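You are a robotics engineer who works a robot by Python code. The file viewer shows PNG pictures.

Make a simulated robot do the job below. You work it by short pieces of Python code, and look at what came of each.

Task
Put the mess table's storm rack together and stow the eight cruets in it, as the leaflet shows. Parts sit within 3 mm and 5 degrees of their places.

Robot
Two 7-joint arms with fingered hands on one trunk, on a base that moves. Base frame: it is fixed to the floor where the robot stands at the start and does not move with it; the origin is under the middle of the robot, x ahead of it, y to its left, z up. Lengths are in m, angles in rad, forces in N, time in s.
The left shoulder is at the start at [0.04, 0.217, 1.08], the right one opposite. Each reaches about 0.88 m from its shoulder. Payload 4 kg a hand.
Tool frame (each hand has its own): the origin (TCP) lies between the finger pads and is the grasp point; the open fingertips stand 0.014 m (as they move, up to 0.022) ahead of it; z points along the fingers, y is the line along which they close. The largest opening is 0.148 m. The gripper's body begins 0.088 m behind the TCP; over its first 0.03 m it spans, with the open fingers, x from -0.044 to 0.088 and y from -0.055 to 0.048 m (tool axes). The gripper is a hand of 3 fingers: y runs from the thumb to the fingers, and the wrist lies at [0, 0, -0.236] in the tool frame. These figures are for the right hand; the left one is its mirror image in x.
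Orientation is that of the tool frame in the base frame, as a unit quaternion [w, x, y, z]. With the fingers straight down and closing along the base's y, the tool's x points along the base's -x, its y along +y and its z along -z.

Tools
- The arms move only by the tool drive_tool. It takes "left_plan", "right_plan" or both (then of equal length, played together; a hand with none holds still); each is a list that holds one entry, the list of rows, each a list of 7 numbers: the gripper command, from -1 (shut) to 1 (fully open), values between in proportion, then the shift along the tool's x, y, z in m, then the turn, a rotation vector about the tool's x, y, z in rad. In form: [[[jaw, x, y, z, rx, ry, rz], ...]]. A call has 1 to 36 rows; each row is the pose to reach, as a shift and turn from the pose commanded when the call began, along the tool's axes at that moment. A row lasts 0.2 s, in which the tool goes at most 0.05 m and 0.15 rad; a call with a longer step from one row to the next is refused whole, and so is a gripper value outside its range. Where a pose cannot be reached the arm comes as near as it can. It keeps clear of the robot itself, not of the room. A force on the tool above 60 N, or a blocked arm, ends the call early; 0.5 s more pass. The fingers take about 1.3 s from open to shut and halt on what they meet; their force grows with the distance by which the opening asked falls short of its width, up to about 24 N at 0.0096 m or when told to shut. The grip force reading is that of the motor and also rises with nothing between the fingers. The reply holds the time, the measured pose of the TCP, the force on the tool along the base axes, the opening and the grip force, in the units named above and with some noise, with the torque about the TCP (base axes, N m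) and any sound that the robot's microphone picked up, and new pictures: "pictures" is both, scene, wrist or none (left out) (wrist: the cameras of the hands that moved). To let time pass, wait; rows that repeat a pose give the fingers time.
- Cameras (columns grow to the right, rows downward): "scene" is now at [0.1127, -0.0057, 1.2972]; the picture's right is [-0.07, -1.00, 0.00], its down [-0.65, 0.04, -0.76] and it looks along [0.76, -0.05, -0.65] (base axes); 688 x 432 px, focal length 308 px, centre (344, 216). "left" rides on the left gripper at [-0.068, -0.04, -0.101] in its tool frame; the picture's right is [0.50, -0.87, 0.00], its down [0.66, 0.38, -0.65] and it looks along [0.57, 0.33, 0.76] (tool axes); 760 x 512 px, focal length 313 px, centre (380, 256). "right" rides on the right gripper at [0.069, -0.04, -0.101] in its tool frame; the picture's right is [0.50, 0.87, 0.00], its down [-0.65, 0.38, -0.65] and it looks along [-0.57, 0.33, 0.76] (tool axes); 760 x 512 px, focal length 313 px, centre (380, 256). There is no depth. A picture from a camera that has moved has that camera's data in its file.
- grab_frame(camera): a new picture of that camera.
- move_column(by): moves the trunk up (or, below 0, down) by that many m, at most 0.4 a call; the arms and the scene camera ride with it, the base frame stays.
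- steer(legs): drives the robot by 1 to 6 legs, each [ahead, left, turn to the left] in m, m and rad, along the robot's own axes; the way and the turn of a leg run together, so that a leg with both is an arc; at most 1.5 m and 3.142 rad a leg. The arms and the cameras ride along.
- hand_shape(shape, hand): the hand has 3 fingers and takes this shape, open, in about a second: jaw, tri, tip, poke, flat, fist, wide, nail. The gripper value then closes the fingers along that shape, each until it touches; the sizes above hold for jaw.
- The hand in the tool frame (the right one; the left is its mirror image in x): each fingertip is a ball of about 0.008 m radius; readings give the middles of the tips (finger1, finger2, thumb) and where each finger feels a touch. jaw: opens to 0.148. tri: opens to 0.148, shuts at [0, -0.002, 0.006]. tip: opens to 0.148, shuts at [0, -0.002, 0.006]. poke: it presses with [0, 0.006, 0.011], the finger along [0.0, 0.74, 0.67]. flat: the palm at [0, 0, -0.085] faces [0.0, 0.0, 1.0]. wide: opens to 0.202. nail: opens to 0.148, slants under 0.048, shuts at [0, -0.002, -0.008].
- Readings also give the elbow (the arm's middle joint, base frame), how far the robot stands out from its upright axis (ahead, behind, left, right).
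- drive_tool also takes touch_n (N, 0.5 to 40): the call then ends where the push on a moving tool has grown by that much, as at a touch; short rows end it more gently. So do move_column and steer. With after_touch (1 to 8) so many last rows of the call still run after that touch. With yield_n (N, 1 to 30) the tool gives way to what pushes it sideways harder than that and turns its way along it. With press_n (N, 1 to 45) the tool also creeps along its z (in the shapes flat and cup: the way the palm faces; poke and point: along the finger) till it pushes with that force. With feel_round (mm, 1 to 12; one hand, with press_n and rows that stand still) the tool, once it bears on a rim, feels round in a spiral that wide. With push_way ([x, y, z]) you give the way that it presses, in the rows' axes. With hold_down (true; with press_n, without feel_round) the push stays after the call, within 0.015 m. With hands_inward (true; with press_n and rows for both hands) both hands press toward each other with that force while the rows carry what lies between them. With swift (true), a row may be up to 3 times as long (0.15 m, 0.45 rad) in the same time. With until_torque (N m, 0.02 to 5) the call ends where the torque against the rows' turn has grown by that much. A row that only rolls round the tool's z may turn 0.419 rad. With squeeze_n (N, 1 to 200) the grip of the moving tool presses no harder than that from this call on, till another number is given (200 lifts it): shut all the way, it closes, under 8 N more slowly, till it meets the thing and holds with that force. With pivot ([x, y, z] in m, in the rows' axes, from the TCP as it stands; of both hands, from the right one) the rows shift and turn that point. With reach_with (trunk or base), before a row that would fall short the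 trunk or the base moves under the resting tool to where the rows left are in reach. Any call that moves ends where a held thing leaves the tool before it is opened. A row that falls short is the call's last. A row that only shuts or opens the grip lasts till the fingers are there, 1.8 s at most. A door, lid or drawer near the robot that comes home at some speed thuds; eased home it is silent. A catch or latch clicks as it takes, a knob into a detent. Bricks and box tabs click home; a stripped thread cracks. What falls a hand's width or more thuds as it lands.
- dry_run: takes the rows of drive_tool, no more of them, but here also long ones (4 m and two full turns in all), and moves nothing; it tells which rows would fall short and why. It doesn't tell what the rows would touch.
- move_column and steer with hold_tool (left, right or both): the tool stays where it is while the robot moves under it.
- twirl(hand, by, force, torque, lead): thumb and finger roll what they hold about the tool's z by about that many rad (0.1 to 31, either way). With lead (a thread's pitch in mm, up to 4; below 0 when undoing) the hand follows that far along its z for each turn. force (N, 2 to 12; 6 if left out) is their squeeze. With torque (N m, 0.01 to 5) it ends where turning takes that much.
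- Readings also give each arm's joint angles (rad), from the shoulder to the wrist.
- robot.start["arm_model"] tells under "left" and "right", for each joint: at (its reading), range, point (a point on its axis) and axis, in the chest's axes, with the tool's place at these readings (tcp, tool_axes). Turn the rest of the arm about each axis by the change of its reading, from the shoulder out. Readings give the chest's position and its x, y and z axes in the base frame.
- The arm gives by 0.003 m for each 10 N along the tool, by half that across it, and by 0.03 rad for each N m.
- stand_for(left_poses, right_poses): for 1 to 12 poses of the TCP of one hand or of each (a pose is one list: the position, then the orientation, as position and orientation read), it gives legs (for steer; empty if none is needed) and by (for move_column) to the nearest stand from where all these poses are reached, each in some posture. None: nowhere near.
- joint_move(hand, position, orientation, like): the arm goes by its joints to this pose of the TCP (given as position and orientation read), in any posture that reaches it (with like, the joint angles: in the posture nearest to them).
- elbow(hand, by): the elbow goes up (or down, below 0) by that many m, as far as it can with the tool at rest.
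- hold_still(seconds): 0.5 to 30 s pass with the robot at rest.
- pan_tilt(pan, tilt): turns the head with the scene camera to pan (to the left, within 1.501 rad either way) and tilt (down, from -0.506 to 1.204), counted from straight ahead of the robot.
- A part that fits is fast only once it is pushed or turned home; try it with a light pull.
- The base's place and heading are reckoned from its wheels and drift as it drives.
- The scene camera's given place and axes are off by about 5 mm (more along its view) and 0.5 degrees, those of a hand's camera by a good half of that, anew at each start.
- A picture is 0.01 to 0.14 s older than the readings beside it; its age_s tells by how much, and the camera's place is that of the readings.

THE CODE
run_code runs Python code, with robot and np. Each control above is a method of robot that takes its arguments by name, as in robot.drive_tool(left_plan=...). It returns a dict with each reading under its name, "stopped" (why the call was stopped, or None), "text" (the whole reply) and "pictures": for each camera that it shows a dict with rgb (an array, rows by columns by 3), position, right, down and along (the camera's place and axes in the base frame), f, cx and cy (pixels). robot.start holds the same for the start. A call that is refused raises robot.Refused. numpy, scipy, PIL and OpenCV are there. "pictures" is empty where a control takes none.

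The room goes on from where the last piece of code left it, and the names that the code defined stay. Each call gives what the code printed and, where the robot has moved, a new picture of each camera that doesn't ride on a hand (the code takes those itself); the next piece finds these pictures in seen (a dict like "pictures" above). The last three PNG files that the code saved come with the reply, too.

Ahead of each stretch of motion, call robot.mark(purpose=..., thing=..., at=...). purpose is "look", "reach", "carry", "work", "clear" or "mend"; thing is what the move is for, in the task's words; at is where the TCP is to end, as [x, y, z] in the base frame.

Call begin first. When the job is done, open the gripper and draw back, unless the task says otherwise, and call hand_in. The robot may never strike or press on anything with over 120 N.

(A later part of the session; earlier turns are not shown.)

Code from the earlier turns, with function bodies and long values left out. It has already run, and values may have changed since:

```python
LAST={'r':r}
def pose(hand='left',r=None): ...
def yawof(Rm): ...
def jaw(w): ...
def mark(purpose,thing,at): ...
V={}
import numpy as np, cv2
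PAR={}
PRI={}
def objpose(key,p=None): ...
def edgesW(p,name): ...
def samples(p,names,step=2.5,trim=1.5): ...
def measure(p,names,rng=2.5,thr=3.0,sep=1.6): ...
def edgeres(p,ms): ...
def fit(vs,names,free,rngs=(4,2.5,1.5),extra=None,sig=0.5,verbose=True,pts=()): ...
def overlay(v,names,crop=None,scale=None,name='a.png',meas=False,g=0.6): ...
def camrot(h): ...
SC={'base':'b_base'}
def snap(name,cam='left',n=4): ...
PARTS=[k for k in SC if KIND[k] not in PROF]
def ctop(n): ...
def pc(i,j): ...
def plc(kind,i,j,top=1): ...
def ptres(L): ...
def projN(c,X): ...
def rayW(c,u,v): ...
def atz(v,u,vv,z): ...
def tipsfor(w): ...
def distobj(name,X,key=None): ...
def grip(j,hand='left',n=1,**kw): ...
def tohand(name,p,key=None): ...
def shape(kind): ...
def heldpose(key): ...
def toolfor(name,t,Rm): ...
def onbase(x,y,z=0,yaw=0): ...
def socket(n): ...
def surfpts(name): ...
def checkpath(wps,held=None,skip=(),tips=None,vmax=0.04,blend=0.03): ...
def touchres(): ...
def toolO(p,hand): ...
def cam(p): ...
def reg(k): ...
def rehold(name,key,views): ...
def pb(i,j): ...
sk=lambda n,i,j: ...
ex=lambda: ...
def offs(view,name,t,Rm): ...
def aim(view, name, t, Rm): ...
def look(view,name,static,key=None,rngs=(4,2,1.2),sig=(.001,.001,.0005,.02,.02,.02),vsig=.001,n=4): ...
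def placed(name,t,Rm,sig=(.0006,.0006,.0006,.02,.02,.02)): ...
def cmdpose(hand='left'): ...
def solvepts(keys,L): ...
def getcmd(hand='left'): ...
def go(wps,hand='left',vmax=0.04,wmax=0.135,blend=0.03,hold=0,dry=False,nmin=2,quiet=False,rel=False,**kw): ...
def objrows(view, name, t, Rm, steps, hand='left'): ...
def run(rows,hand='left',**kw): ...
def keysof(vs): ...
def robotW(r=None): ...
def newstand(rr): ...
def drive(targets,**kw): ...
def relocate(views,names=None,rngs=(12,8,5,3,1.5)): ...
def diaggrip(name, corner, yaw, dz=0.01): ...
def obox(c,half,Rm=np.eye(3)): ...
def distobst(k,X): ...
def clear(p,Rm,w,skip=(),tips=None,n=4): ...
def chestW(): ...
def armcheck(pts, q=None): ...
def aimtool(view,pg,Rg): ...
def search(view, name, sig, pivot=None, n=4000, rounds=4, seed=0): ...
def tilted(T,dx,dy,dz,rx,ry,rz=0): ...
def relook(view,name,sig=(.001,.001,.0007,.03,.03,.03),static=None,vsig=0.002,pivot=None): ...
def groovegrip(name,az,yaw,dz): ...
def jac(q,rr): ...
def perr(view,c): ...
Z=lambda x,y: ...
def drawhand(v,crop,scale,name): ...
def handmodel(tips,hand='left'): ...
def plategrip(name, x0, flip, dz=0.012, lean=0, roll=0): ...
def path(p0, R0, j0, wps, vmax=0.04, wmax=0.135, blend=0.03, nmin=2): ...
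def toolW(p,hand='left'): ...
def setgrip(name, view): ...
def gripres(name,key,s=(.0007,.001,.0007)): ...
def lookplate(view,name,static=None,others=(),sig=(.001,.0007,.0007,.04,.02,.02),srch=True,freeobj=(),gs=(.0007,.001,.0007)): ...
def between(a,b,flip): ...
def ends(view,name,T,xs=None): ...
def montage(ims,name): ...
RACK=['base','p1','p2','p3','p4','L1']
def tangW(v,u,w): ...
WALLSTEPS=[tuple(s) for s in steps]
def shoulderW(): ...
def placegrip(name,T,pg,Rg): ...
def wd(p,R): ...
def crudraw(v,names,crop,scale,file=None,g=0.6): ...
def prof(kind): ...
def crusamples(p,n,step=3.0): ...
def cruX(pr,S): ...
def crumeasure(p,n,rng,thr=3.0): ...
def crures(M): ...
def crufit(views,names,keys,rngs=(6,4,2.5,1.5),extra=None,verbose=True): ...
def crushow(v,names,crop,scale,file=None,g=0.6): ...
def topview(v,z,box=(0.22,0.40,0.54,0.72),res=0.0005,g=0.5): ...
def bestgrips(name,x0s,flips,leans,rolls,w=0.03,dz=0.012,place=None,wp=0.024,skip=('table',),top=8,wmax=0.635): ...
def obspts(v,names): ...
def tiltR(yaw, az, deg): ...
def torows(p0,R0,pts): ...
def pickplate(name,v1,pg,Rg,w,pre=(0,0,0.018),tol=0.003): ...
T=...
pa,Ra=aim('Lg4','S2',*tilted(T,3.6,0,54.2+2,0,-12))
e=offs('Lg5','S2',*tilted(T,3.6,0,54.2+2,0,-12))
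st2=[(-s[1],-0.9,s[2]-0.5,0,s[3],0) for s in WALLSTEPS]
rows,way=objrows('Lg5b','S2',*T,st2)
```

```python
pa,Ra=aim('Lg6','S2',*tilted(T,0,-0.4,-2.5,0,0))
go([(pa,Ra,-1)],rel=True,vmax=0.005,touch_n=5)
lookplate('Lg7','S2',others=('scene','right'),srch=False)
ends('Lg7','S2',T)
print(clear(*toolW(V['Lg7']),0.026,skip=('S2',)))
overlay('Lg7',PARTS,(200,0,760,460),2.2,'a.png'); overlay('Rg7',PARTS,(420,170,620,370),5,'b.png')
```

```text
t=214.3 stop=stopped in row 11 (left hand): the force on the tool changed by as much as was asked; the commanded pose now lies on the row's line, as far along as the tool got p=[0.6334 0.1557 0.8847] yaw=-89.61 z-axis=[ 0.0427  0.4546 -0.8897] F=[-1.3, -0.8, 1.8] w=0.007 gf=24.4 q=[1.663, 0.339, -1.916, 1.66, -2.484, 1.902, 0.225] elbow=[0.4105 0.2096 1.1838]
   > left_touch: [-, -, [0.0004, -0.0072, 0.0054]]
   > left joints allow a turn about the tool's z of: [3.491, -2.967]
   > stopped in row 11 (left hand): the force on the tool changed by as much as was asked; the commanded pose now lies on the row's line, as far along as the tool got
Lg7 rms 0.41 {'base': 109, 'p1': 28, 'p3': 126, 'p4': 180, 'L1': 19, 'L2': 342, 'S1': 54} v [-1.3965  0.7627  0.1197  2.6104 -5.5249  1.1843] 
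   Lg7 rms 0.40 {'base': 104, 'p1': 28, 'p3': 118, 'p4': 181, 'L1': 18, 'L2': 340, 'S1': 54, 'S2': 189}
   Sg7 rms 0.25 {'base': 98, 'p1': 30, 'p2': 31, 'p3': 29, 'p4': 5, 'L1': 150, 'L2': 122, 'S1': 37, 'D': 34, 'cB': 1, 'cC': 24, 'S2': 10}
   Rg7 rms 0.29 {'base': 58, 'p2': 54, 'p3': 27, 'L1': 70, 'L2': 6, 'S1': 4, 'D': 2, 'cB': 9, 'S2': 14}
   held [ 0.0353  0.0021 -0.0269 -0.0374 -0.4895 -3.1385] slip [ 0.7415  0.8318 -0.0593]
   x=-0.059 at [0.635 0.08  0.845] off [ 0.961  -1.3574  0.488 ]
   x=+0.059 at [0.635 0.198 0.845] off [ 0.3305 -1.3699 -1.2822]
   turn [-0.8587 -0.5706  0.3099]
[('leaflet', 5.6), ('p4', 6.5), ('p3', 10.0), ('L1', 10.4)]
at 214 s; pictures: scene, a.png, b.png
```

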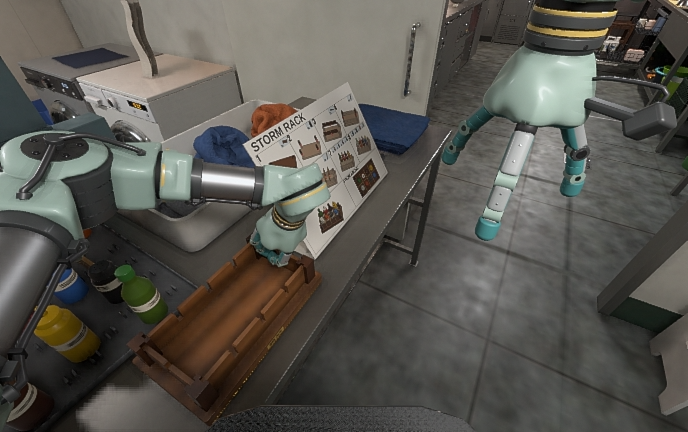

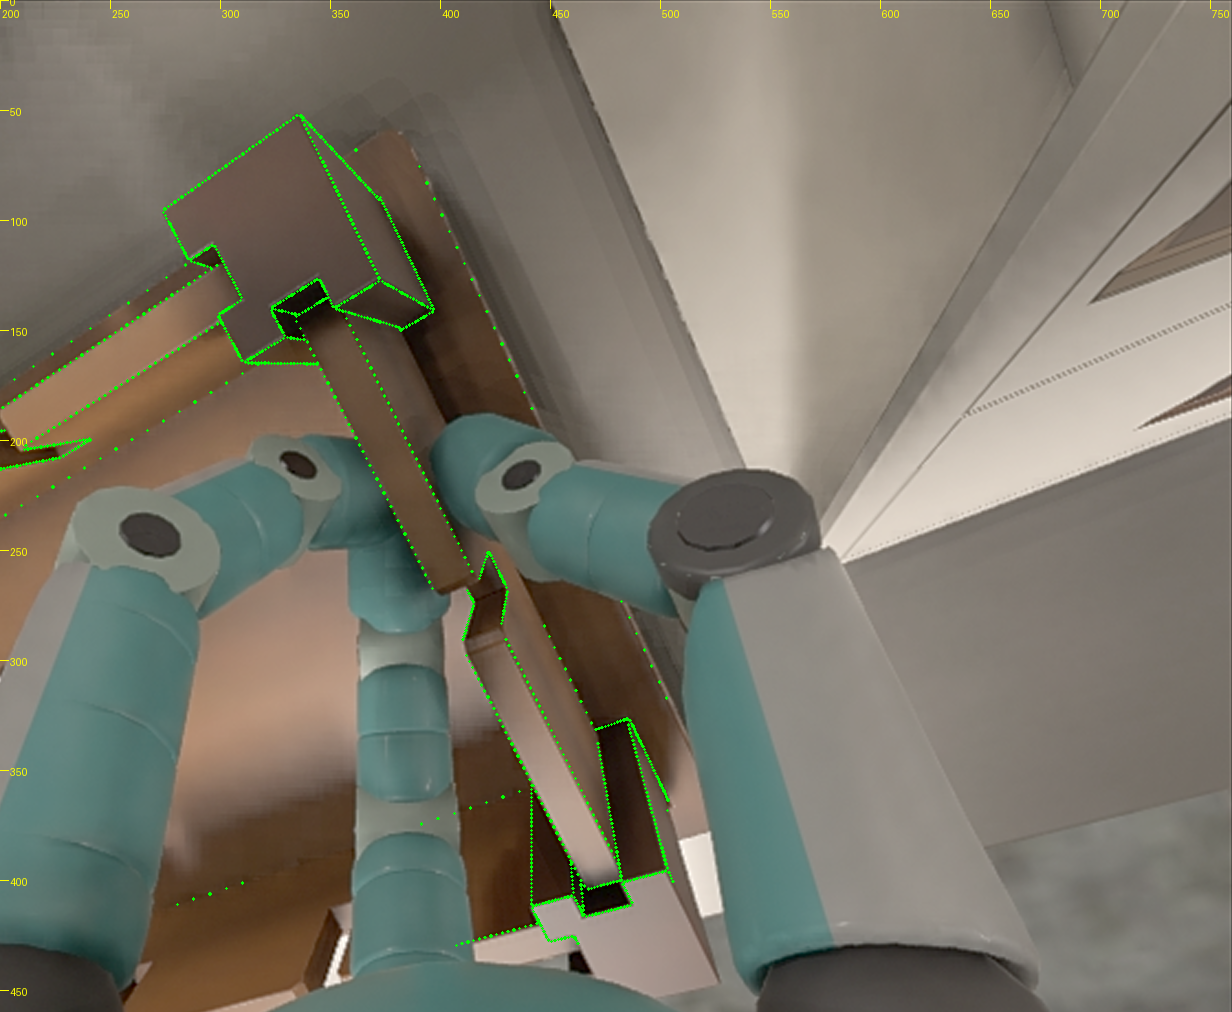

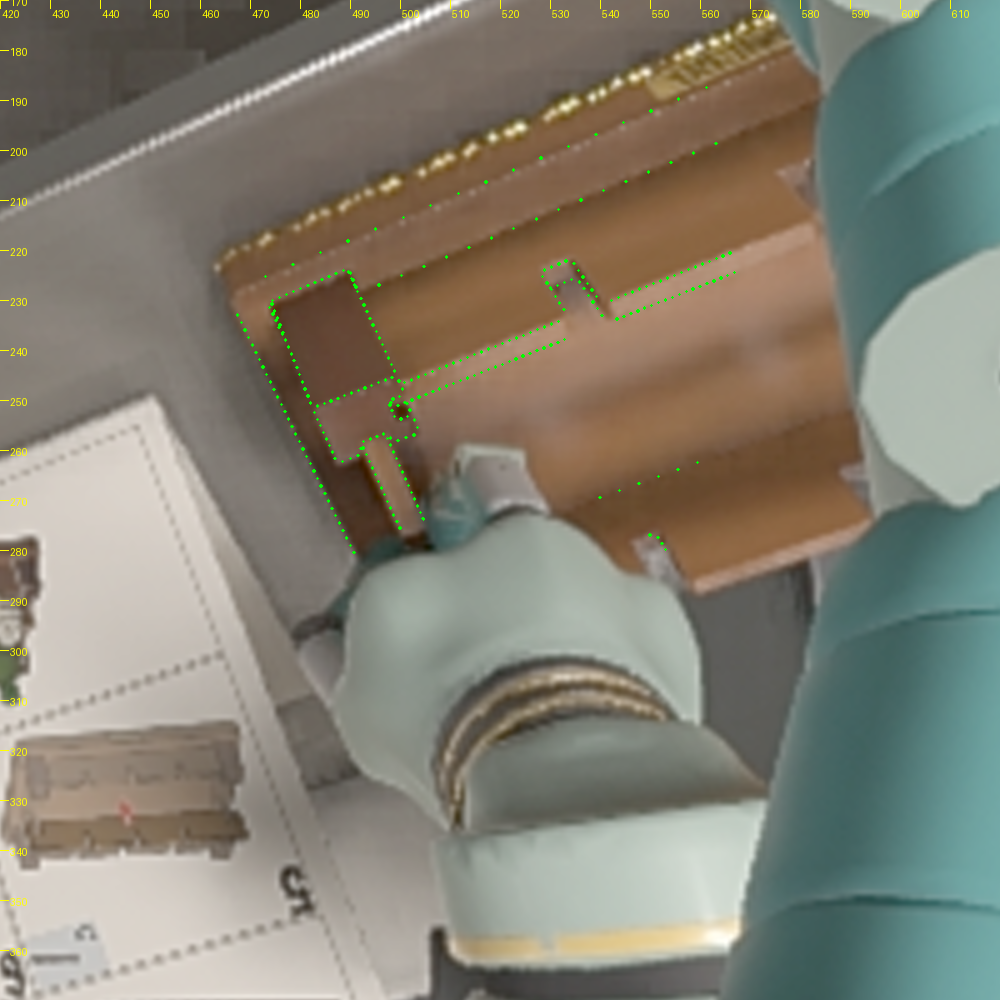

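```python
mark('clear','second short wall',pose()[0]+[0,0,0.06])
grip(jaw(0.024))
placed('S2',*T,sig=(.0006,.0006,.0006,.01,.01,.01)); snap('Lg8'); snap('Rg8','right'); V['Rg8']['pair']='Lg8'
for v in('Lg8','Rg8'): PRI['v_'+v]=(np.zeros(6),np.array([.002]*3+[.002]*3))
fit(['Lg8','Rg8'],PARTS,['f_S2','v_Lg8','v_Rg8'],rngs=(4,2,1.2),verbose=False); print(offs('Lg8','S2',*T))
fit(['Ld1','Ld2','Ld3','Lf1','Lf2','Lf3','Lf4','Lf6','Lg1'],['D','cA','cB','L2','S2','cC'][:3],['t_D'],rngs=(2,1.2),verbose=False); print(PAR['t_D'])
sh=shoulderW()
for flip in (0,1):
  for x0 in(-0.024,-0.034,0.024):
    for rl in (12,15,18):
      for lean in (0,12):
        s_=1-2*flip
        pg,Rg=plategrip('D',x0,flip,lean=lean*s_,roll=rl*s_); print(flip,x0,rl,lean,np.round(Rg[:,2],2),round(wd(pg,Rg),3),clear(pg,Rg,0.046,n=4))
```

```text
t=215.8 stop=None p=[0.6333 0.1561 0.8842] yaw=-89.79 z-axis=[ 0.0433  0.4546 -0.8896] F=[0.4, -0.5, 0.5] w=0.0246 gf=0.2 q=[1.663, 0.339, -1.918, 1.66, -2.485, 1.901, 0.225] elbow=[0.4105 0.2099 1.1843]
   > left_mean force: [-0.21, -0.23, 0.95]
   > right_mean force: [-0.1, -0.01, -0.2]
   > left joints allow a turn about the tool's z of: [3.491, -2.967]
   tips [[-0.0175, 0.0104, 0.0057], [0.0171, 0.0103, 0.0047], [0.0003, -0.0204, 0.0062]] torque [-0.03, 0.04, 0.02]
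(array([ 0.489 , -0.1012, -1.2429]), array([-0.0155, -0.7157,  0.1318]))
[0.2791 0.6473 0.1289]
0 -0.024 12 0 [-0.03  0.21 -0.98] 0.649 [('D', 6.2), ('table', 22.3), ('clip3', 28.5), ('cB', 44.5)]
0 -0.024 12 12 [ 0.18  0.23 -0.96] 0.637 [('D', 5.6), ('table', 16.8), ('clip3', 33.4), ('cB', 41.9)]
0 -0.024 15 0 [-0.03  0.26 -0.97] 0.638 [('D', 5.9), ('table', 21.3), ('clip3', 27.4), ('cB', 41.6)]
0 -0.024 15 12 [ 0.17  0.28 -0.94] 0.625 [('D', 5.2), ('table', 15.8), ('clip3', 32.6), ('cB', 39.6)]
0 -0.024 18 0 [-0.04  0.31 -0.95] 0.627 [('D', 5.6), ('table', 20.3), ('clip3', 26.2), ('cB', 38.9)]
0 -0.024 18 12 [ 0.16  0.33 -0.93] 0.614 [('D', 4.8), ('table', 14.9), ('clip3', 31.8), ('cB', 37.4)]
0 -0.034 12 0 [-0.03  0.21 -0.98] 0.646 [('D', 6.2), ('table', 22.3), ('clip3', 34.6), ('cB', 45.6)]
0 -0.034 12 12 [ 0.18  0.23 -0.96] 0.635 [('D', 5.6), ('table', 16.8), ('clip3', 40.4), ('cB', 44.5)]
0 -0.034 15 0 [-0.03  0.26 -0.97] 0.635 [('D', 5.9), ('table', 21.3), ('clip3', 33.4), ('cB', 42.9)]
0 -0.034 15 12 [ 0.17  0.28 -0.94] 0.623 [('D', 5.2), ('table', 15.8), ('clip3', 39.5), ('cB', 42.3)]
0 -0.034 18 0 [-0.04  0.31 -0.95] 0.624 [('D', 5.6), ('table', 20.3), ('clip3', 32.1), ('cB', 40.2)]
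0 -0.034 18 12 [ 0.16  0.33 -0.93] 0.612 [('D', 4.8), ('table', 14.9), ('clip3', 38.6), ('cB', 40.2)]
0 0.024 12 0 [-0.03  0.21 -0.98] 0.665 [('D', 6.2), ('clip3', 20.3), ('table', 22.3), ('box', 43.3)]
0 0.024 12 12 [ 0.18  0.23 -0.96] 0.649 [('D', 5.7), ('table', 16.8), ('clip3', 23.8), ('box', 44.6)]
0 0.024 15 0 [-0.03  0.26 -0.97] 0.654 [('D', 5.9), ('clip3', 19.8), ('table', 21.3), ('box', 46.3)]
0 0.024 15 12 [ 0.17  0.28 -0.94] 0.638 [('D', 5.2), ('table', 15.8), ('clip3', 23.1), ('box', 47.6)]
0 0.024 18 0 [-0.04  0.31 -0.95] 0.643 [('D', 5.6), ('clip3', 19.4), ('table', 20.3), ('box', 49.4)]
0 0.024 18 12 [ 0.16  0.33 -0.93] 0.627 [('D', 4.8), ('table', 14.9), ('clip3', 22.5), ('cB', 46.8)]
1 -0.024 12 0 [-0.03  0.21 -0.98] 0.656 [('D', 6.2), ('table', 20.8), ('cB', 43.6), ('clip3', 50.3)]
1 -0.024 12 12 [ 0.18  0.23 -0.96] 0.644 [('D', 5.8), ('table', 20.8), ('cB', 37.3), ('clip3', 49.8)]
1 -0.024 15 0 [-0.03  0.26 -0.97] 0.645 [('D', 5.9), ('table', 19.4), ('cB', 41.4), ('clip3', 49.9)]
1 -0.024 15 12 [ 0.17  0.28 -0.94] 0.633 [('D', 5.5), ('table', 19.4), ('cB', 35.1), ('clip3', 49.3)]
1 -0.024 18 0 [-0.04  0.31 -0.95] 0.634 [('D', 5.4), ('table', 18.0), ('cB', 39.4), ('clip3', 49.4)]
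1 -0.024 18 12 [ 0.16  0.33 -0.93] 0.621 [('D', 5.1), ('table', 18.1), ('cB', 33.1), ('clip3', 48.9)]
1 -0.034 12 0 [-0.03  0.21 -0.98] 0.653 [('D', 6.2), ('table', 20.8), ('cB', 36.8), ('clip3', 59.7)]
1 -0.034 12 12 [ 0.18  0.23 -0.96] 0.642 [('D', 5.6), ('table', 20.8), ('cB', 31.5), ('clip3', 59.2)]
1 -0.034 15 0 [-0.03  0.26 -0.97] 0.642 [('D', 5.9), ('table', 19.4), ('cB', 34.3), ('clip3', 59.3)]
1 -0.034 15 12 [ 0.17  0.28 -0.94] 0.63 [('D', 5.2), ('table', 19.4), ('cB', 28.9), ('clip3', 58.8)]
1 -0.034 18 0 [-0.04  0.31 -0.95] 0.631 [('D', 5.5), ('table', 18.0), ('cB', 31.9), ('red', 58.8)]
1 -0.034 18 12 [ 0.16  0.33 -0.93] 0.619 [('D', 4.8), ('table', 18.1), ('cB', 26.5), ('red', 53.5)]
1 0.024 12 0 [-0.03  0.21 -0.98] 0.672 [('D', 6.2), ('clip3', 13.8), ('table', 20.8), ('box', 57.1)]
1 0.024 12 12 [ 0.18  0.23 -0.96] 0.657 [('D', 5.6), ('clip3', 13.7), ('table', 20.8), ('box', 59.6)]
1 0.024 15 0 [-0.03  0.26 -0.97] 0.661 [('D', 5.9), ('clip3', 12.9), ('table', 19.4), ('box', 59.8)]
1 0.024 15 12 [ 0.17  0.28 -0.94] 0.645 [('D', 5.2), ('clip3', 12.7), ('table', 19.4), ('box', 62.6)]
1 0.024 18 0 [-0.04  0.31 -0.95] 0.65 [('D', 5.4), ('clip3', 11.9), ('table', 18.0), ('box', 62.7)]
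1 0.024 18 12 [ 0.16  0.33 -0.93] 0.634 [('D', 4.8), ('clip3', 11.8), ('table', 18.1), ('red', 62.7)]
at 216 s; pictures: scene
```

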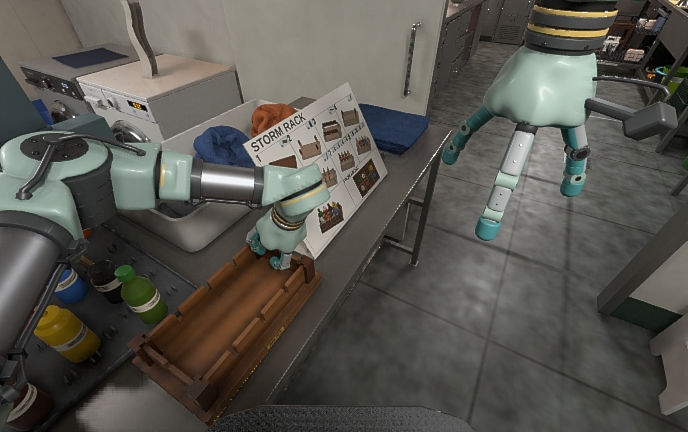

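```python
p0,R0=pose()
for rl in (10,13):
    pg,Rg=plategrip('D',-0.024,0,lean=12,roll=rl)
    wps=[(p0+[-0.002,0,0.035],R0,jaw(0.024),0.02),(p0+[-0.012,0.0,0.08],R0,jaw(0.036)),(np.array([0.50,0.27,1.04]),tiltR(-45,-100,18),jaw(0.046)),(pg+[0.0,-0.075,0.185],Rg,jaw(0.046)),(pg+[0,-0.02,0.085],Rg,None),(pg+[0,-0.006,0.045],Rg,jaw(0.046),0.015)]
    print(rl,wd(pg,Rg)); checkpath(wps+[(pg,Rg,None)])
    pts=go(wps+[(pg,Rg,None)],dry=True); armcheck(pts)
```

```text
10 0.6445659240733683
  clear ('hand', 'S2') (-1.1, array([0.633, 0.156, 0.887]))
  clear ('hand', 'leaflet') (5.8, array([0.633, 0.156, 0.887]))
  clear ('hand', 'D') (5.8, array([0.255, 0.639, 0.865]))
  clear ('hand', 'p4') (7.2, array([0.633, 0.156, 0.887]))
  clear ('hand', 'p3') (9.8, array([0.633, 0.156, 0.887]))
  clear ('hand', 'L1') (11.2, array([0.633, 0.156, 0.887]))
27 rows: every row is in reach
  arm: least clearance (np.float64(0.094), 'red') ik error 0.0001 last q [ 1.39  1.09 -1.59  0.32 -1.7   1.42 -0.03] elbow [0.1653 0.3189 1.1244]
13 0.6330069878394206
  clear ('hand', 'S2') (-1.1, array([0.633, 0.156, 0.887]))
  clear ('hand', 'D') (5.5, array([0.255, 0.639, 0.864]))
  clear ('hand', 'leaflet') (5.8, array([0.633, 0.156, 0.887]))
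  clear ('hand', 'p4') (7.2, array([0.633, 0.156, 0.887]))
  clear ('hand', 'p3') (9.8, array([0.633, 0.156, 0.887]))
  clear ('hand', 'L1') (11.2, array([0.633, 0.156, 0.887]))
27 rows: every row is in reach
  arm: least clearance (np.float64(0.096), 'red') ik error 0.0001 last q [ 1.41  1.2  -1.64  0.59 -1.71  1.29  0.18] elbow [0.1248 0.319  1.132 ]
at 216 s; pictures: scene
```

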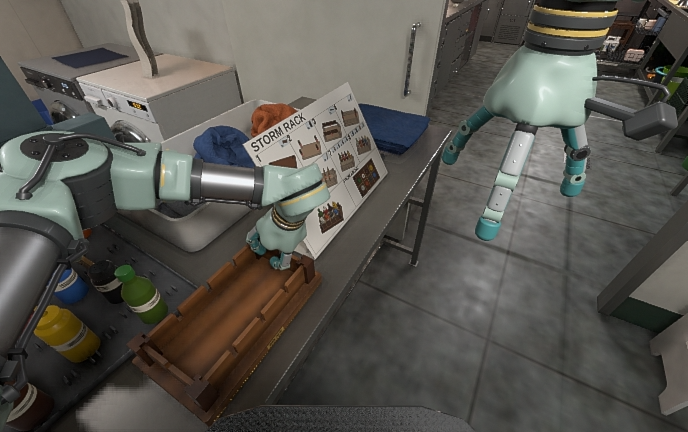

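```python
pg,Rg=plategrip('D',-0.024,0,lean=12,roll=12)
wps=[(p0+[-0.002,0,0.008],R0,jaw(0.024),0.008),(p0+[-0.002,0,0.035],R0,jaw(0.024),0.02),(p0+[-0.012,0.0,0.08],R0,jaw(0.036)),(np.array([0.50,0.27,1.04]),tiltR(-45,-100,18),jaw(0.046)),(pg+[0.0,-0.075,0.185],Rg,jaw(0.046)),(pg+[0,-0.02,0.085],Rg,None),(pg+[0,-0.006,0.045],Rg,jaw(0.046),0.015)]
mark('reach','long divider',pg)
go(wps)
look('Lh1',None,[k for k in PARTS],rngs=(7,4,2),vsig=0.002)
fit(['Lh1'],PARTS,['t_D','v_Lh1'],rngs=(2,1.2),verbose=False); print(PAR['t_D'])
overlay('Lh1',PARTS,(0,0,760,512),1.8,'a.png')
snap('Sh1','scene'); snap('Rh1','right')
for v in('Sh1','Rh1'): V[v]['pair']='Lh1'; PRI['v_'+v]=(np.zeros(6),np.array([.002]*3+[.002]*3))
fit(['Sh1','Rh1'],PARTS,['v_Sh1','v_Rh1'],rngs=(3,2,1.2),verbose=False)
overlay('Sh1',PARTS,(100,210,340,432),5,'b.png')
```

```text
t=221.7 stop=None p=[0.2534 0.6332 0.9087] yaw=6.17 z-axis=[ 0.175   0.2289 -0.9576] F=[0.4, -0.1, 0.2] w=0.0443 gf=0.0 q=[1.511, 1.262, -1.58, 0.712, -1.902, 1.447, 0.206] elbow=[0.1014 0.3179 1.1497]
   > left joints allow a turn about the tool's z of: [3.142, -2.793]
Lh1 rms 0.35 {'D': 151, 'cB': 155, 'cC': 108} v [ 0.5875 -0.2193 -0.5685 -0.1214  0.4151  0.986 ] 
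[0.281  0.6476 0.1285]
at 222 s; pictures: scene, a.png, b.png
```

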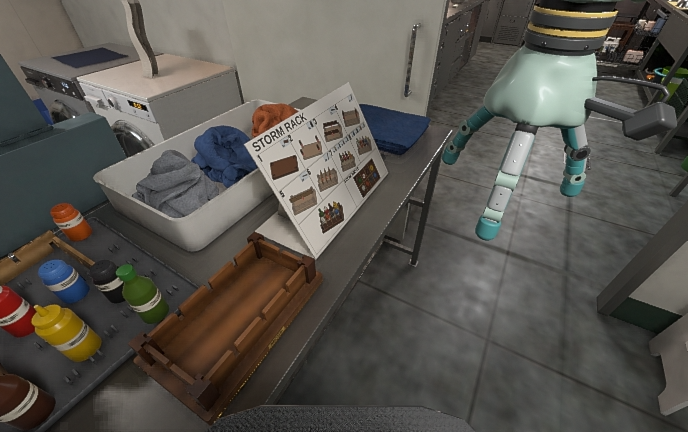

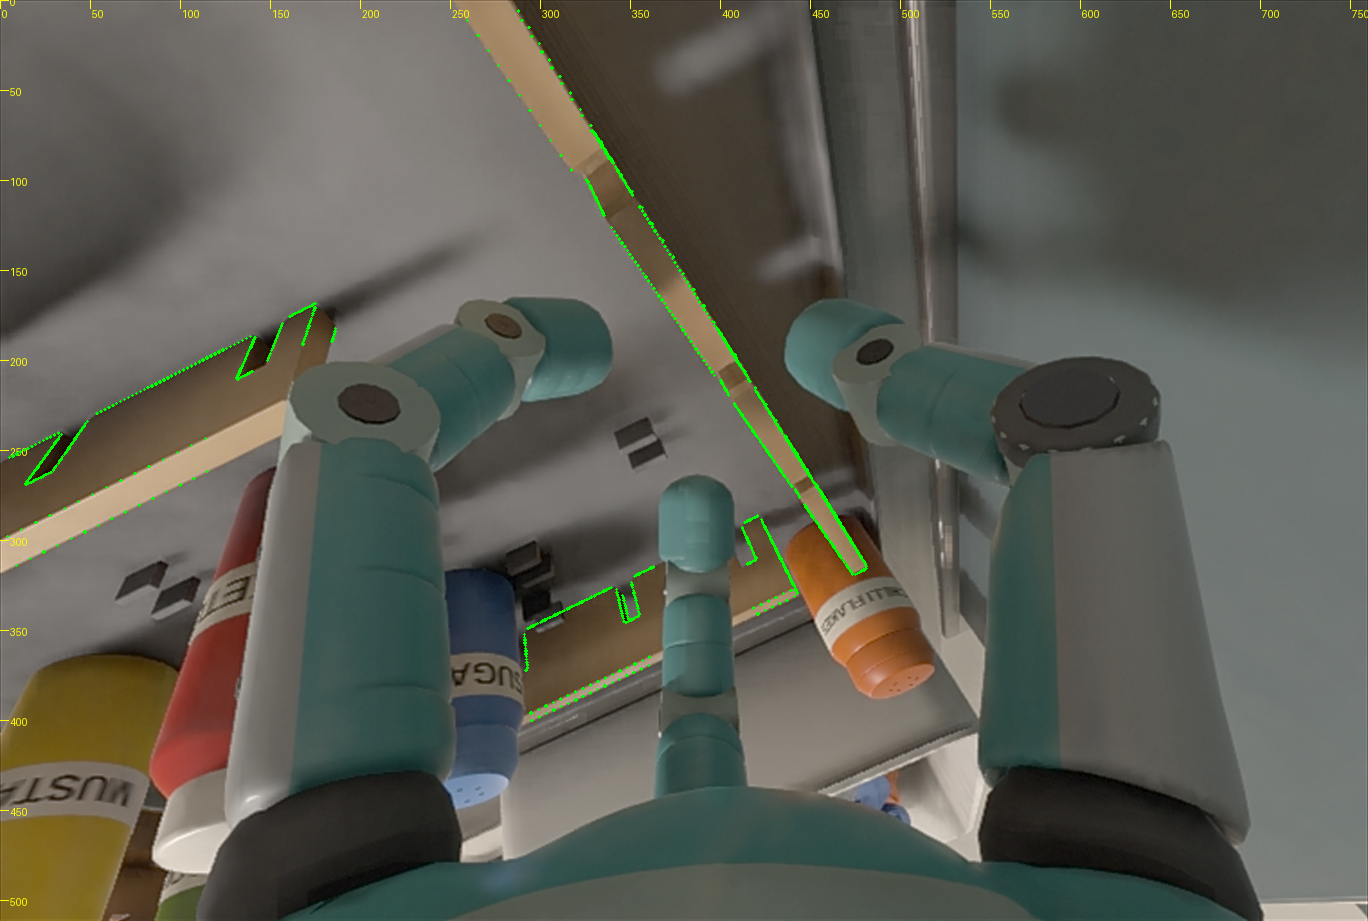

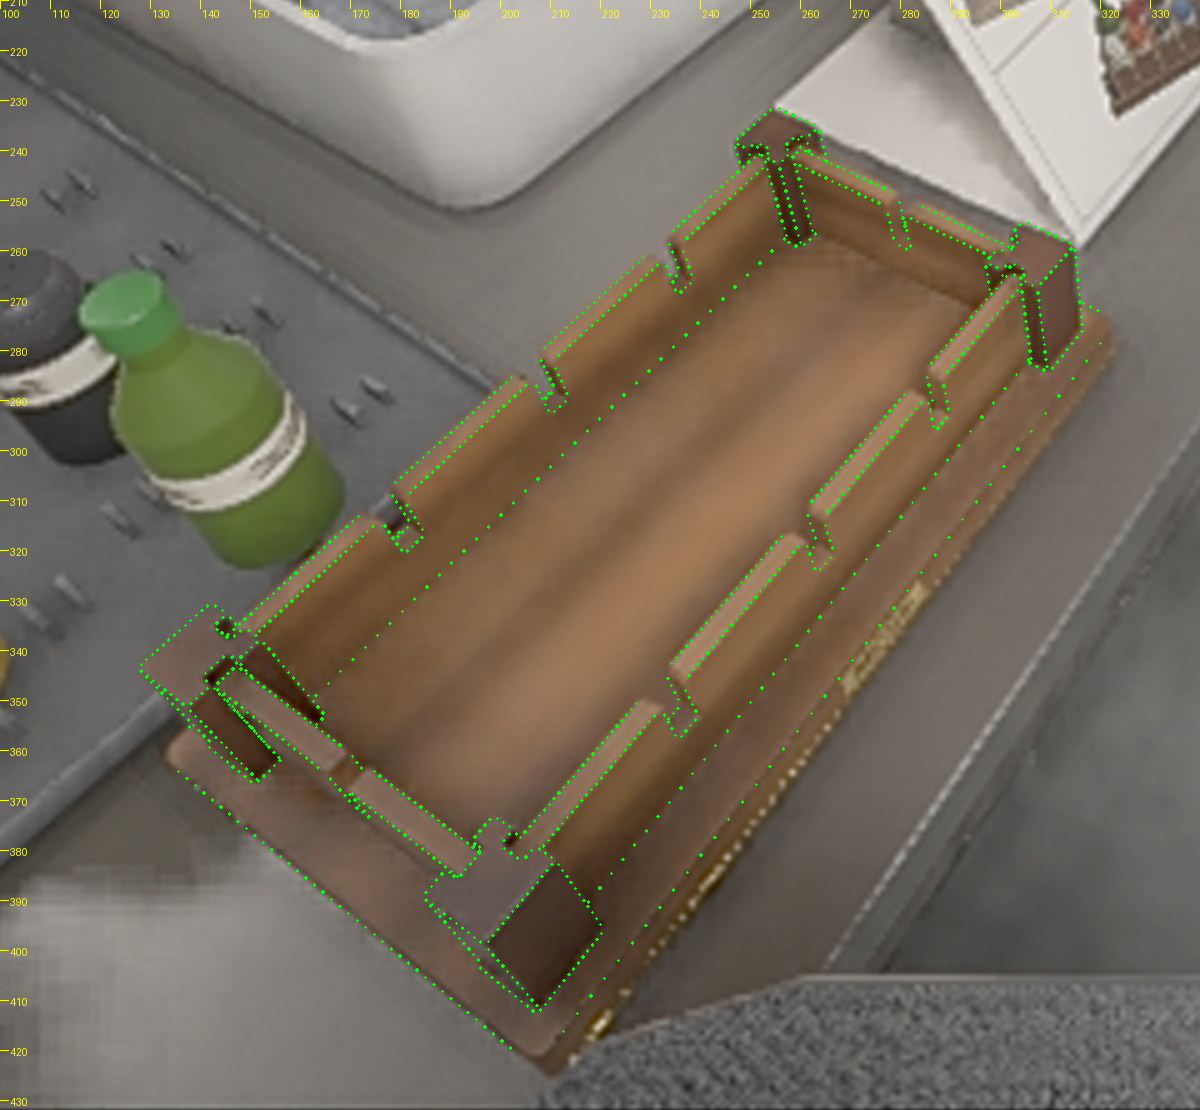

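```python
PAR['t_D']=np.array([0.2791,0.6473,0.1289])
fit(['Lh1'],PARTS,['v_Lh1'],rngs=(2,1.2),verbose=False)
pg,Rg=plategrip('D',-0.025,0,lean=12,roll=12,dz=0.013)
ok=pickplate('D','Lh1',pg,Rg,0.046,pre=(0,-0.002,0.018))
```

```text
t=223.6 stop=None p=[0.2533 0.639  0.8627] yaw=6.07 z-axis=[ 0.1752  0.2268 -0.958 ] F=[-0.8, -0.3, 0.0] w=0.0443 gf=0.0 q=[1.368, 1.192, -1.538, 0.562, -1.78, 1.342, 0.143] elbow=[0.1252 0.3199 1.1295]
   > left joints allow a turn about the tool's z of: [3.142, -2.793]
Lh2 rms 0.30 {'D': 248, 'cB': 98, 'cC': 93} v [ 0.3331  1.0872 -0.8732  0.0879 -0.685   0.0649] 
error [-0.0002  0.0013 -0.0017]
(array([-0.0253,  0.    ,  0.0337]), array([ 0.   , -0.004,  0.005]))
t=226.4 stop=None p=[0.2535 0.6379 0.863 ] yaw=6.17 z-axis=[ 0.175   0.2289 -0.9576] F=[-1.2, 0.8, 0.8] w=0.0077 gf=4.2 q=[1.368, 1.208, -1.539, 0.602, -1.789, 1.337, 0.173] elbow=[0.1206 0.3193 1.1315]
   > left_mean force: [-0.1, -0.06, 0.21]
   > left_touch: [[-0.005, 0.0002, 0.0059], [0.0071, 0.0003, 0.006], [0.0004, -0.0092, 0.0064]]
   > right_mean force: [0.06, 0.15, 0.05]
   > left joints allow a turn about the tool's z of: [3.142, -2.793]
   tips [[-0.0057, 0.0057, 0.0052], [0.0087, 0.0065, 0.005], [0.0001, -0.0133, 0.0067]] torque [0.02, -0.02, 0.03]
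t=227.1 stop=None p=[0.2533 0.6379 0.8631] yaw=6.05 z-axis=[ 0.1772  0.2286 -0.9573] F=[-0.1, -0.3, -0.3] w=0.0081 gf=24.5 q=[1.368, 1.21, -1.539, 0.602, -1.789, 1.339, 0.173] elbow=[0.1206 0.3193 1.1315]
   > left_mean force: [0.16, -0.13, -0.34]
   > left_touch: [-, -, [0.0001, -0.0086, 0.0053]]
   > right_mean force: [0.28, -0.27, 0.04]
   > left joints allow a turn about the tool's z of: [3.142, -2.793]
   tips [[-0.0054, 0.005, 0.0048], [0.0059, 0.005, 0.0043], [0.0002, -0.013, 0.0057]] torque [-0.01, -0.01, 0.02]
Lh3 rms 0.26 {'cB': 185, 'cC': 70} v [ 0.6624 -0.0383 -0.8927 -1.2579  1.4214  0.2597] 
Lh3 rms 0.26 {'cB': 185, 'cC': 70} v [ 0.6624 -0.0383 -0.8926 -1.2576  1.4213  0.2597] 
   Lh3 rms 0.30 {'cB': 185, 'cC': 68, 'D': 220}
   held [ 0.0196 -0.0008 -0.0433 -0.1186  0.2095 -0.0046] slip [1.859  0.3898 0.307 ]
(array([0.2807, 0.649 , 0.8246]), array([[ 0.9912, -0.1315,  0.0153],
       [ 0.1323,  0.9875, -0.0861],
       [-0.0038,  0.0874,  0.9962]]))
at 227 s; pictures: scene, a.png
```

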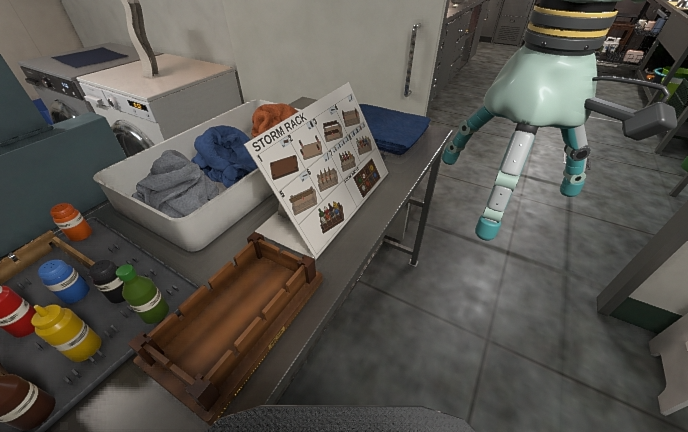

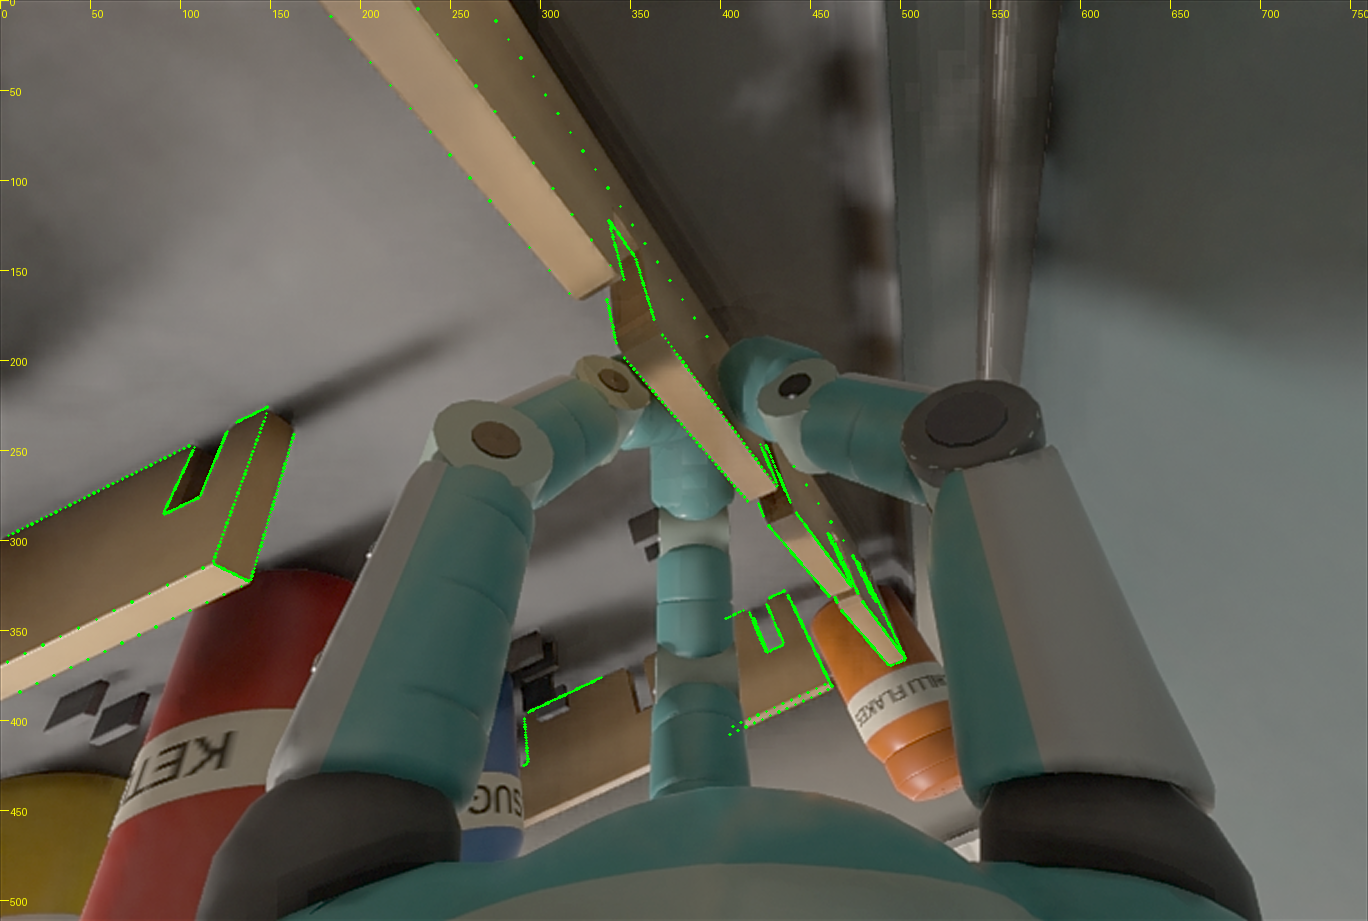

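```python
V['Lh3']['sc']['D']=SC['D']
lookplate('Lh3','D',sig=(.0012,.001,.001,.06,.015,.015),gs=(.001,.001,.001)); overlay('Lh3',PARTS,(200,0,560,420),3,'a.png')
T=between('S1','S2',0); print(T[0],yawof(T[1]),np.linalg.norm(objpose(SC['S1'])[0]-objpose(SC['S2'])[0]),onbase(0,0)[0])
ph,Rh_=toolfor('D',*tilted(T,0,0,47.2+22,0,0)); print(ph,yawof(Rh_),Rh_[:,2])
p0,R0=pose()
wps=[(p0+[-0.001,0.0,0.02],R0,-1,0.01),(p0+[-0.006,-0.004,0.085],R0,-1,0.025),(np.array([p0[0]-0.005,p0[1]-0.04,1.045]),R0,-1),(np.array([ph[0]-0.04,ph[1]+0.07,1.045]),Rh_,-1),(ph+[0,0,0.035],Rh_,-1),(ph,Rh_,-1,0.012)]
checkpath(wps,held='D')
pts=go(wps,dry=True); armcheck(pts); print(max(wd(a,b) for a,b,j in pts))
```

```text
Lh3 rms 0.26 {'cB': 185, 'cC': 70} v [ 0.6624 -0.0383 -0.8926 -1.2576  1.4213  0.2597] 
   Lh3 rms 0.22 {'cB': 185, 'cC': 68, 'D': 297}
   held [ 0.0184  0.003  -0.0425 -0.044   0.2104 -0.0128] slip [ 0.661  -0.9513 -0.7149]
[0.4996 0.1394 0.8453] -0.30416536889621215 0.2717935836914655 [0.499  0.1391 0.8453]
[0.4729 0.1344 0.952 ] 0.15684895594918705 [ 0.2085  0.0453 -0.977 ]
  clear ('D', 'orange') (16.2, array([0.253, 0.638, 0.865]))
  clear ('D', 'S1') (22.8, array([0.473, 0.134, 0.952]))
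  clear ('D', 'S2') (23.3, array([0.473, 0.134, 0.952]))
  clear ('D', 'cC') (25.2, array([0.253, 0.638, 0.865]))
  clear ('hand', 'table') (25.4, array([0.253, 0.638, 0.865]))
  clear ('D', 'cA') (30.9, array([0.25 , 0.636, 0.911]))
25 rows: every row is in reach
  arm: least clearance (np.float64(0.1), 'red') ik error 0.0002 last q [ 1.62  0.94 -1.54  2.32 -2.26  1.81  1.88] elbow [0.2212 0.3159 1.1721]
0.6354137890067065
at 227 s; pictures: scene, a.png
```

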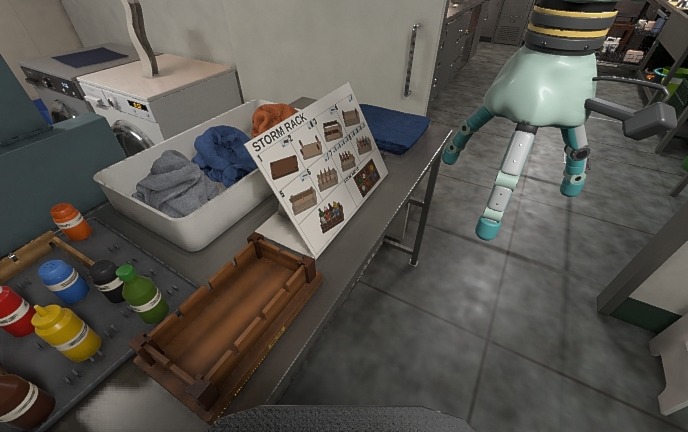

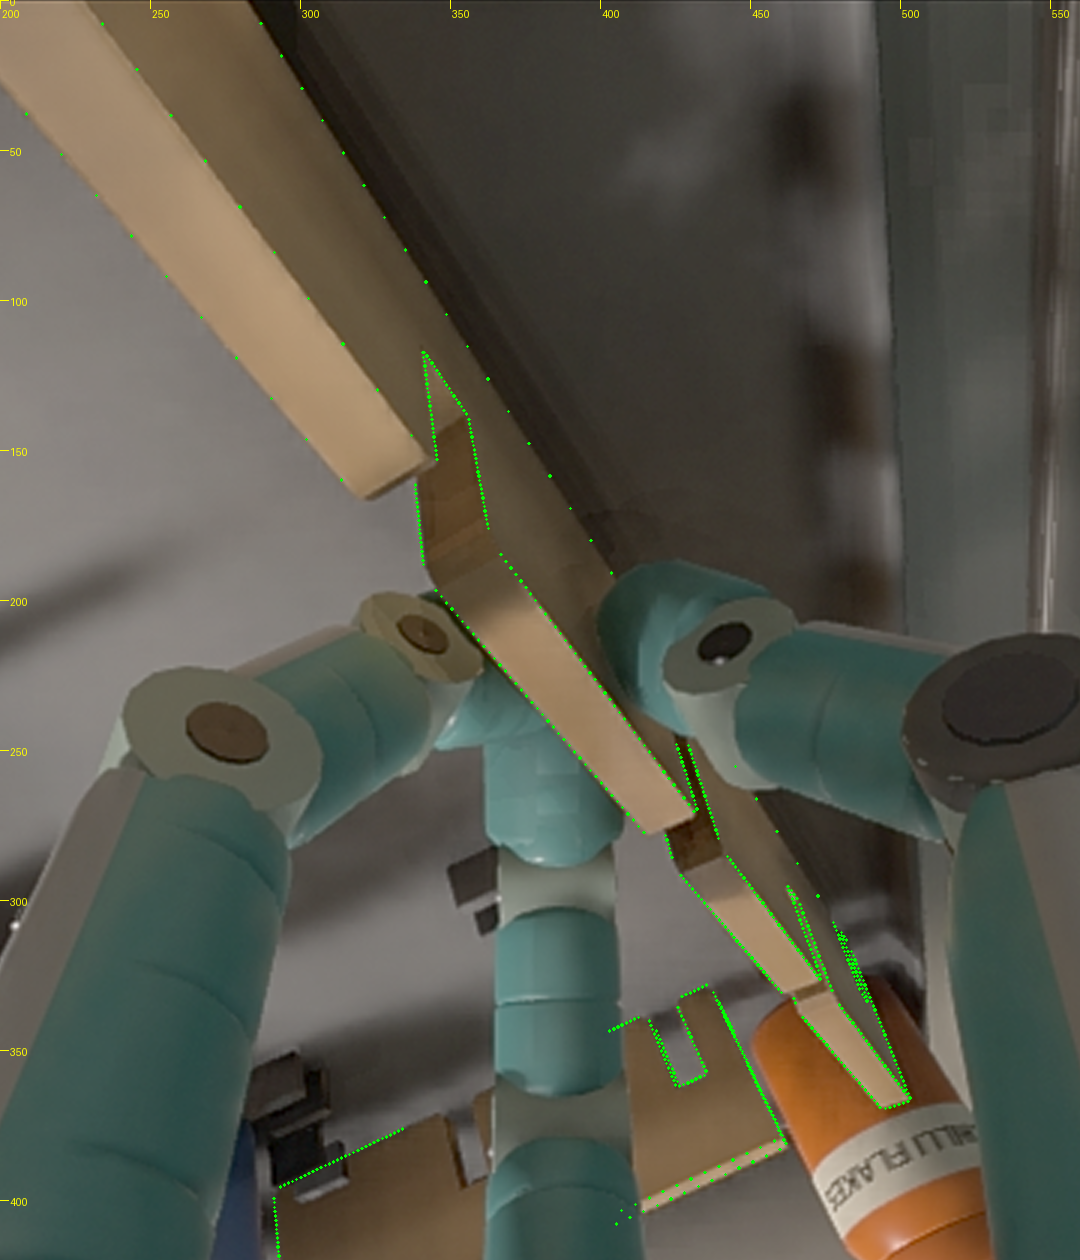

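```python
mark('carry','long divider',toolfor('D',*T)[0])
go(wps)
lookplate('Lh4','D',others=('scene','right'),sig=(.001,.0007,.0007,.03,.04,.02))
fit(['Sh1','Rh1','Lh4','Sh4','Rh4','Lg4','Lg5','Lg6','Le8'],RACK+['D'] if 'D' not in RACK else RACK,['f_S1','f_S2','v_Sh1','v_Rh1','v_Lh4','v_Sh4','v_Rh4',SC['D']],rngs=(1.5,1.2),extra=lambda:gripres('D',SC['D'],(.001,)*3),verbose=False)
print(RACK,PAR['f_S1'],PAR['f_S2'])
T=between('S1','S2',0)
ends('Lh4','D',tilted(T,0,0,47.2+22,0,0),xs=(-0.136,0.136))
overlay('Lh4',PARTS,(0,0,760,512),1.8,'a.png'); overlay('Sh4',PARTS,(100,200,340,432),5,'b.png'); overlay('Rh4',PARTS,(420,140,760,370),4,'c.png')
```

```text
t=233.4 stop=None p=[0.4728 0.1356 0.9518] yaw=0.38 z-axis=[ 0.2118  0.0442 -0.9763] F=[-0.1, 0.1, -1.1] w=0.0081 gf=23.7 q=[1.649, 0.948, -1.588, 2.334, -2.253, 1.772, 1.911] elbow=[0.2181 0.3142 1.1811]
   > left_touch: [-, -, [-0.0004, -0.0085, 0.0045]]
   > left joints allow a turn about the tool's z of: [5.236, -1.571]
Lh4 rms 0.51 {'base': 14, 'p2': 129, 'p3': 13, 'L1': 215, 'L2': 153, 'S2': 56} v [ 0.4537 -1.0382 -0.3054  1.9998  6.2181  2.8828] 
   Lh4 rms 0.45 {'base': 13, 'p2': 123, 'p3': 12, 'L1': 212, 'L2': 150, 'S2': 53, 'D': 290}
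   Sh4 rms 0.26 {'base': 89, 'p1': 13, 'p2': 30, 'p3': 31, 'p4': 11, 'L1': 149, 'L2': 34, 'S1': 28, 'S2': 21, 'cB': 3, 'cC': 38, 'D': 131}
   Rh4 rms 0.30 {'base': 66, 'p2': 55, 'p3': 27, 'p4': 3, 'L1': 70, 'L2': 13, 'S1': 3, 'S2': 16, 'cB': 9, 'D': 105}
   held [ 0.0172  0.0033 -0.0424 -0.0339  0.2461 -0.0006] slip [ 0.892  -0.5827 -1.4752]
['base', 'p1', 'p2', 'p3', 'p4', 'L1'] [0.3637 0.1396 0.8453 0.     0.     1.5664] [ 0.635   0.1388  0.8453 -0.     -0.      1.5637]
   x=-0.136 at [0.363 0.14  0.914] off [-0.3459 -1.13    4.294 ]
   x=+0.136 at [0.635 0.139 0.914] off [-0.5435  3.5555 -4.9028]
   turn [0.6309 1.9434 0.9765]
at 233 s; pictures: scene, a.png, b.png, c.png
```

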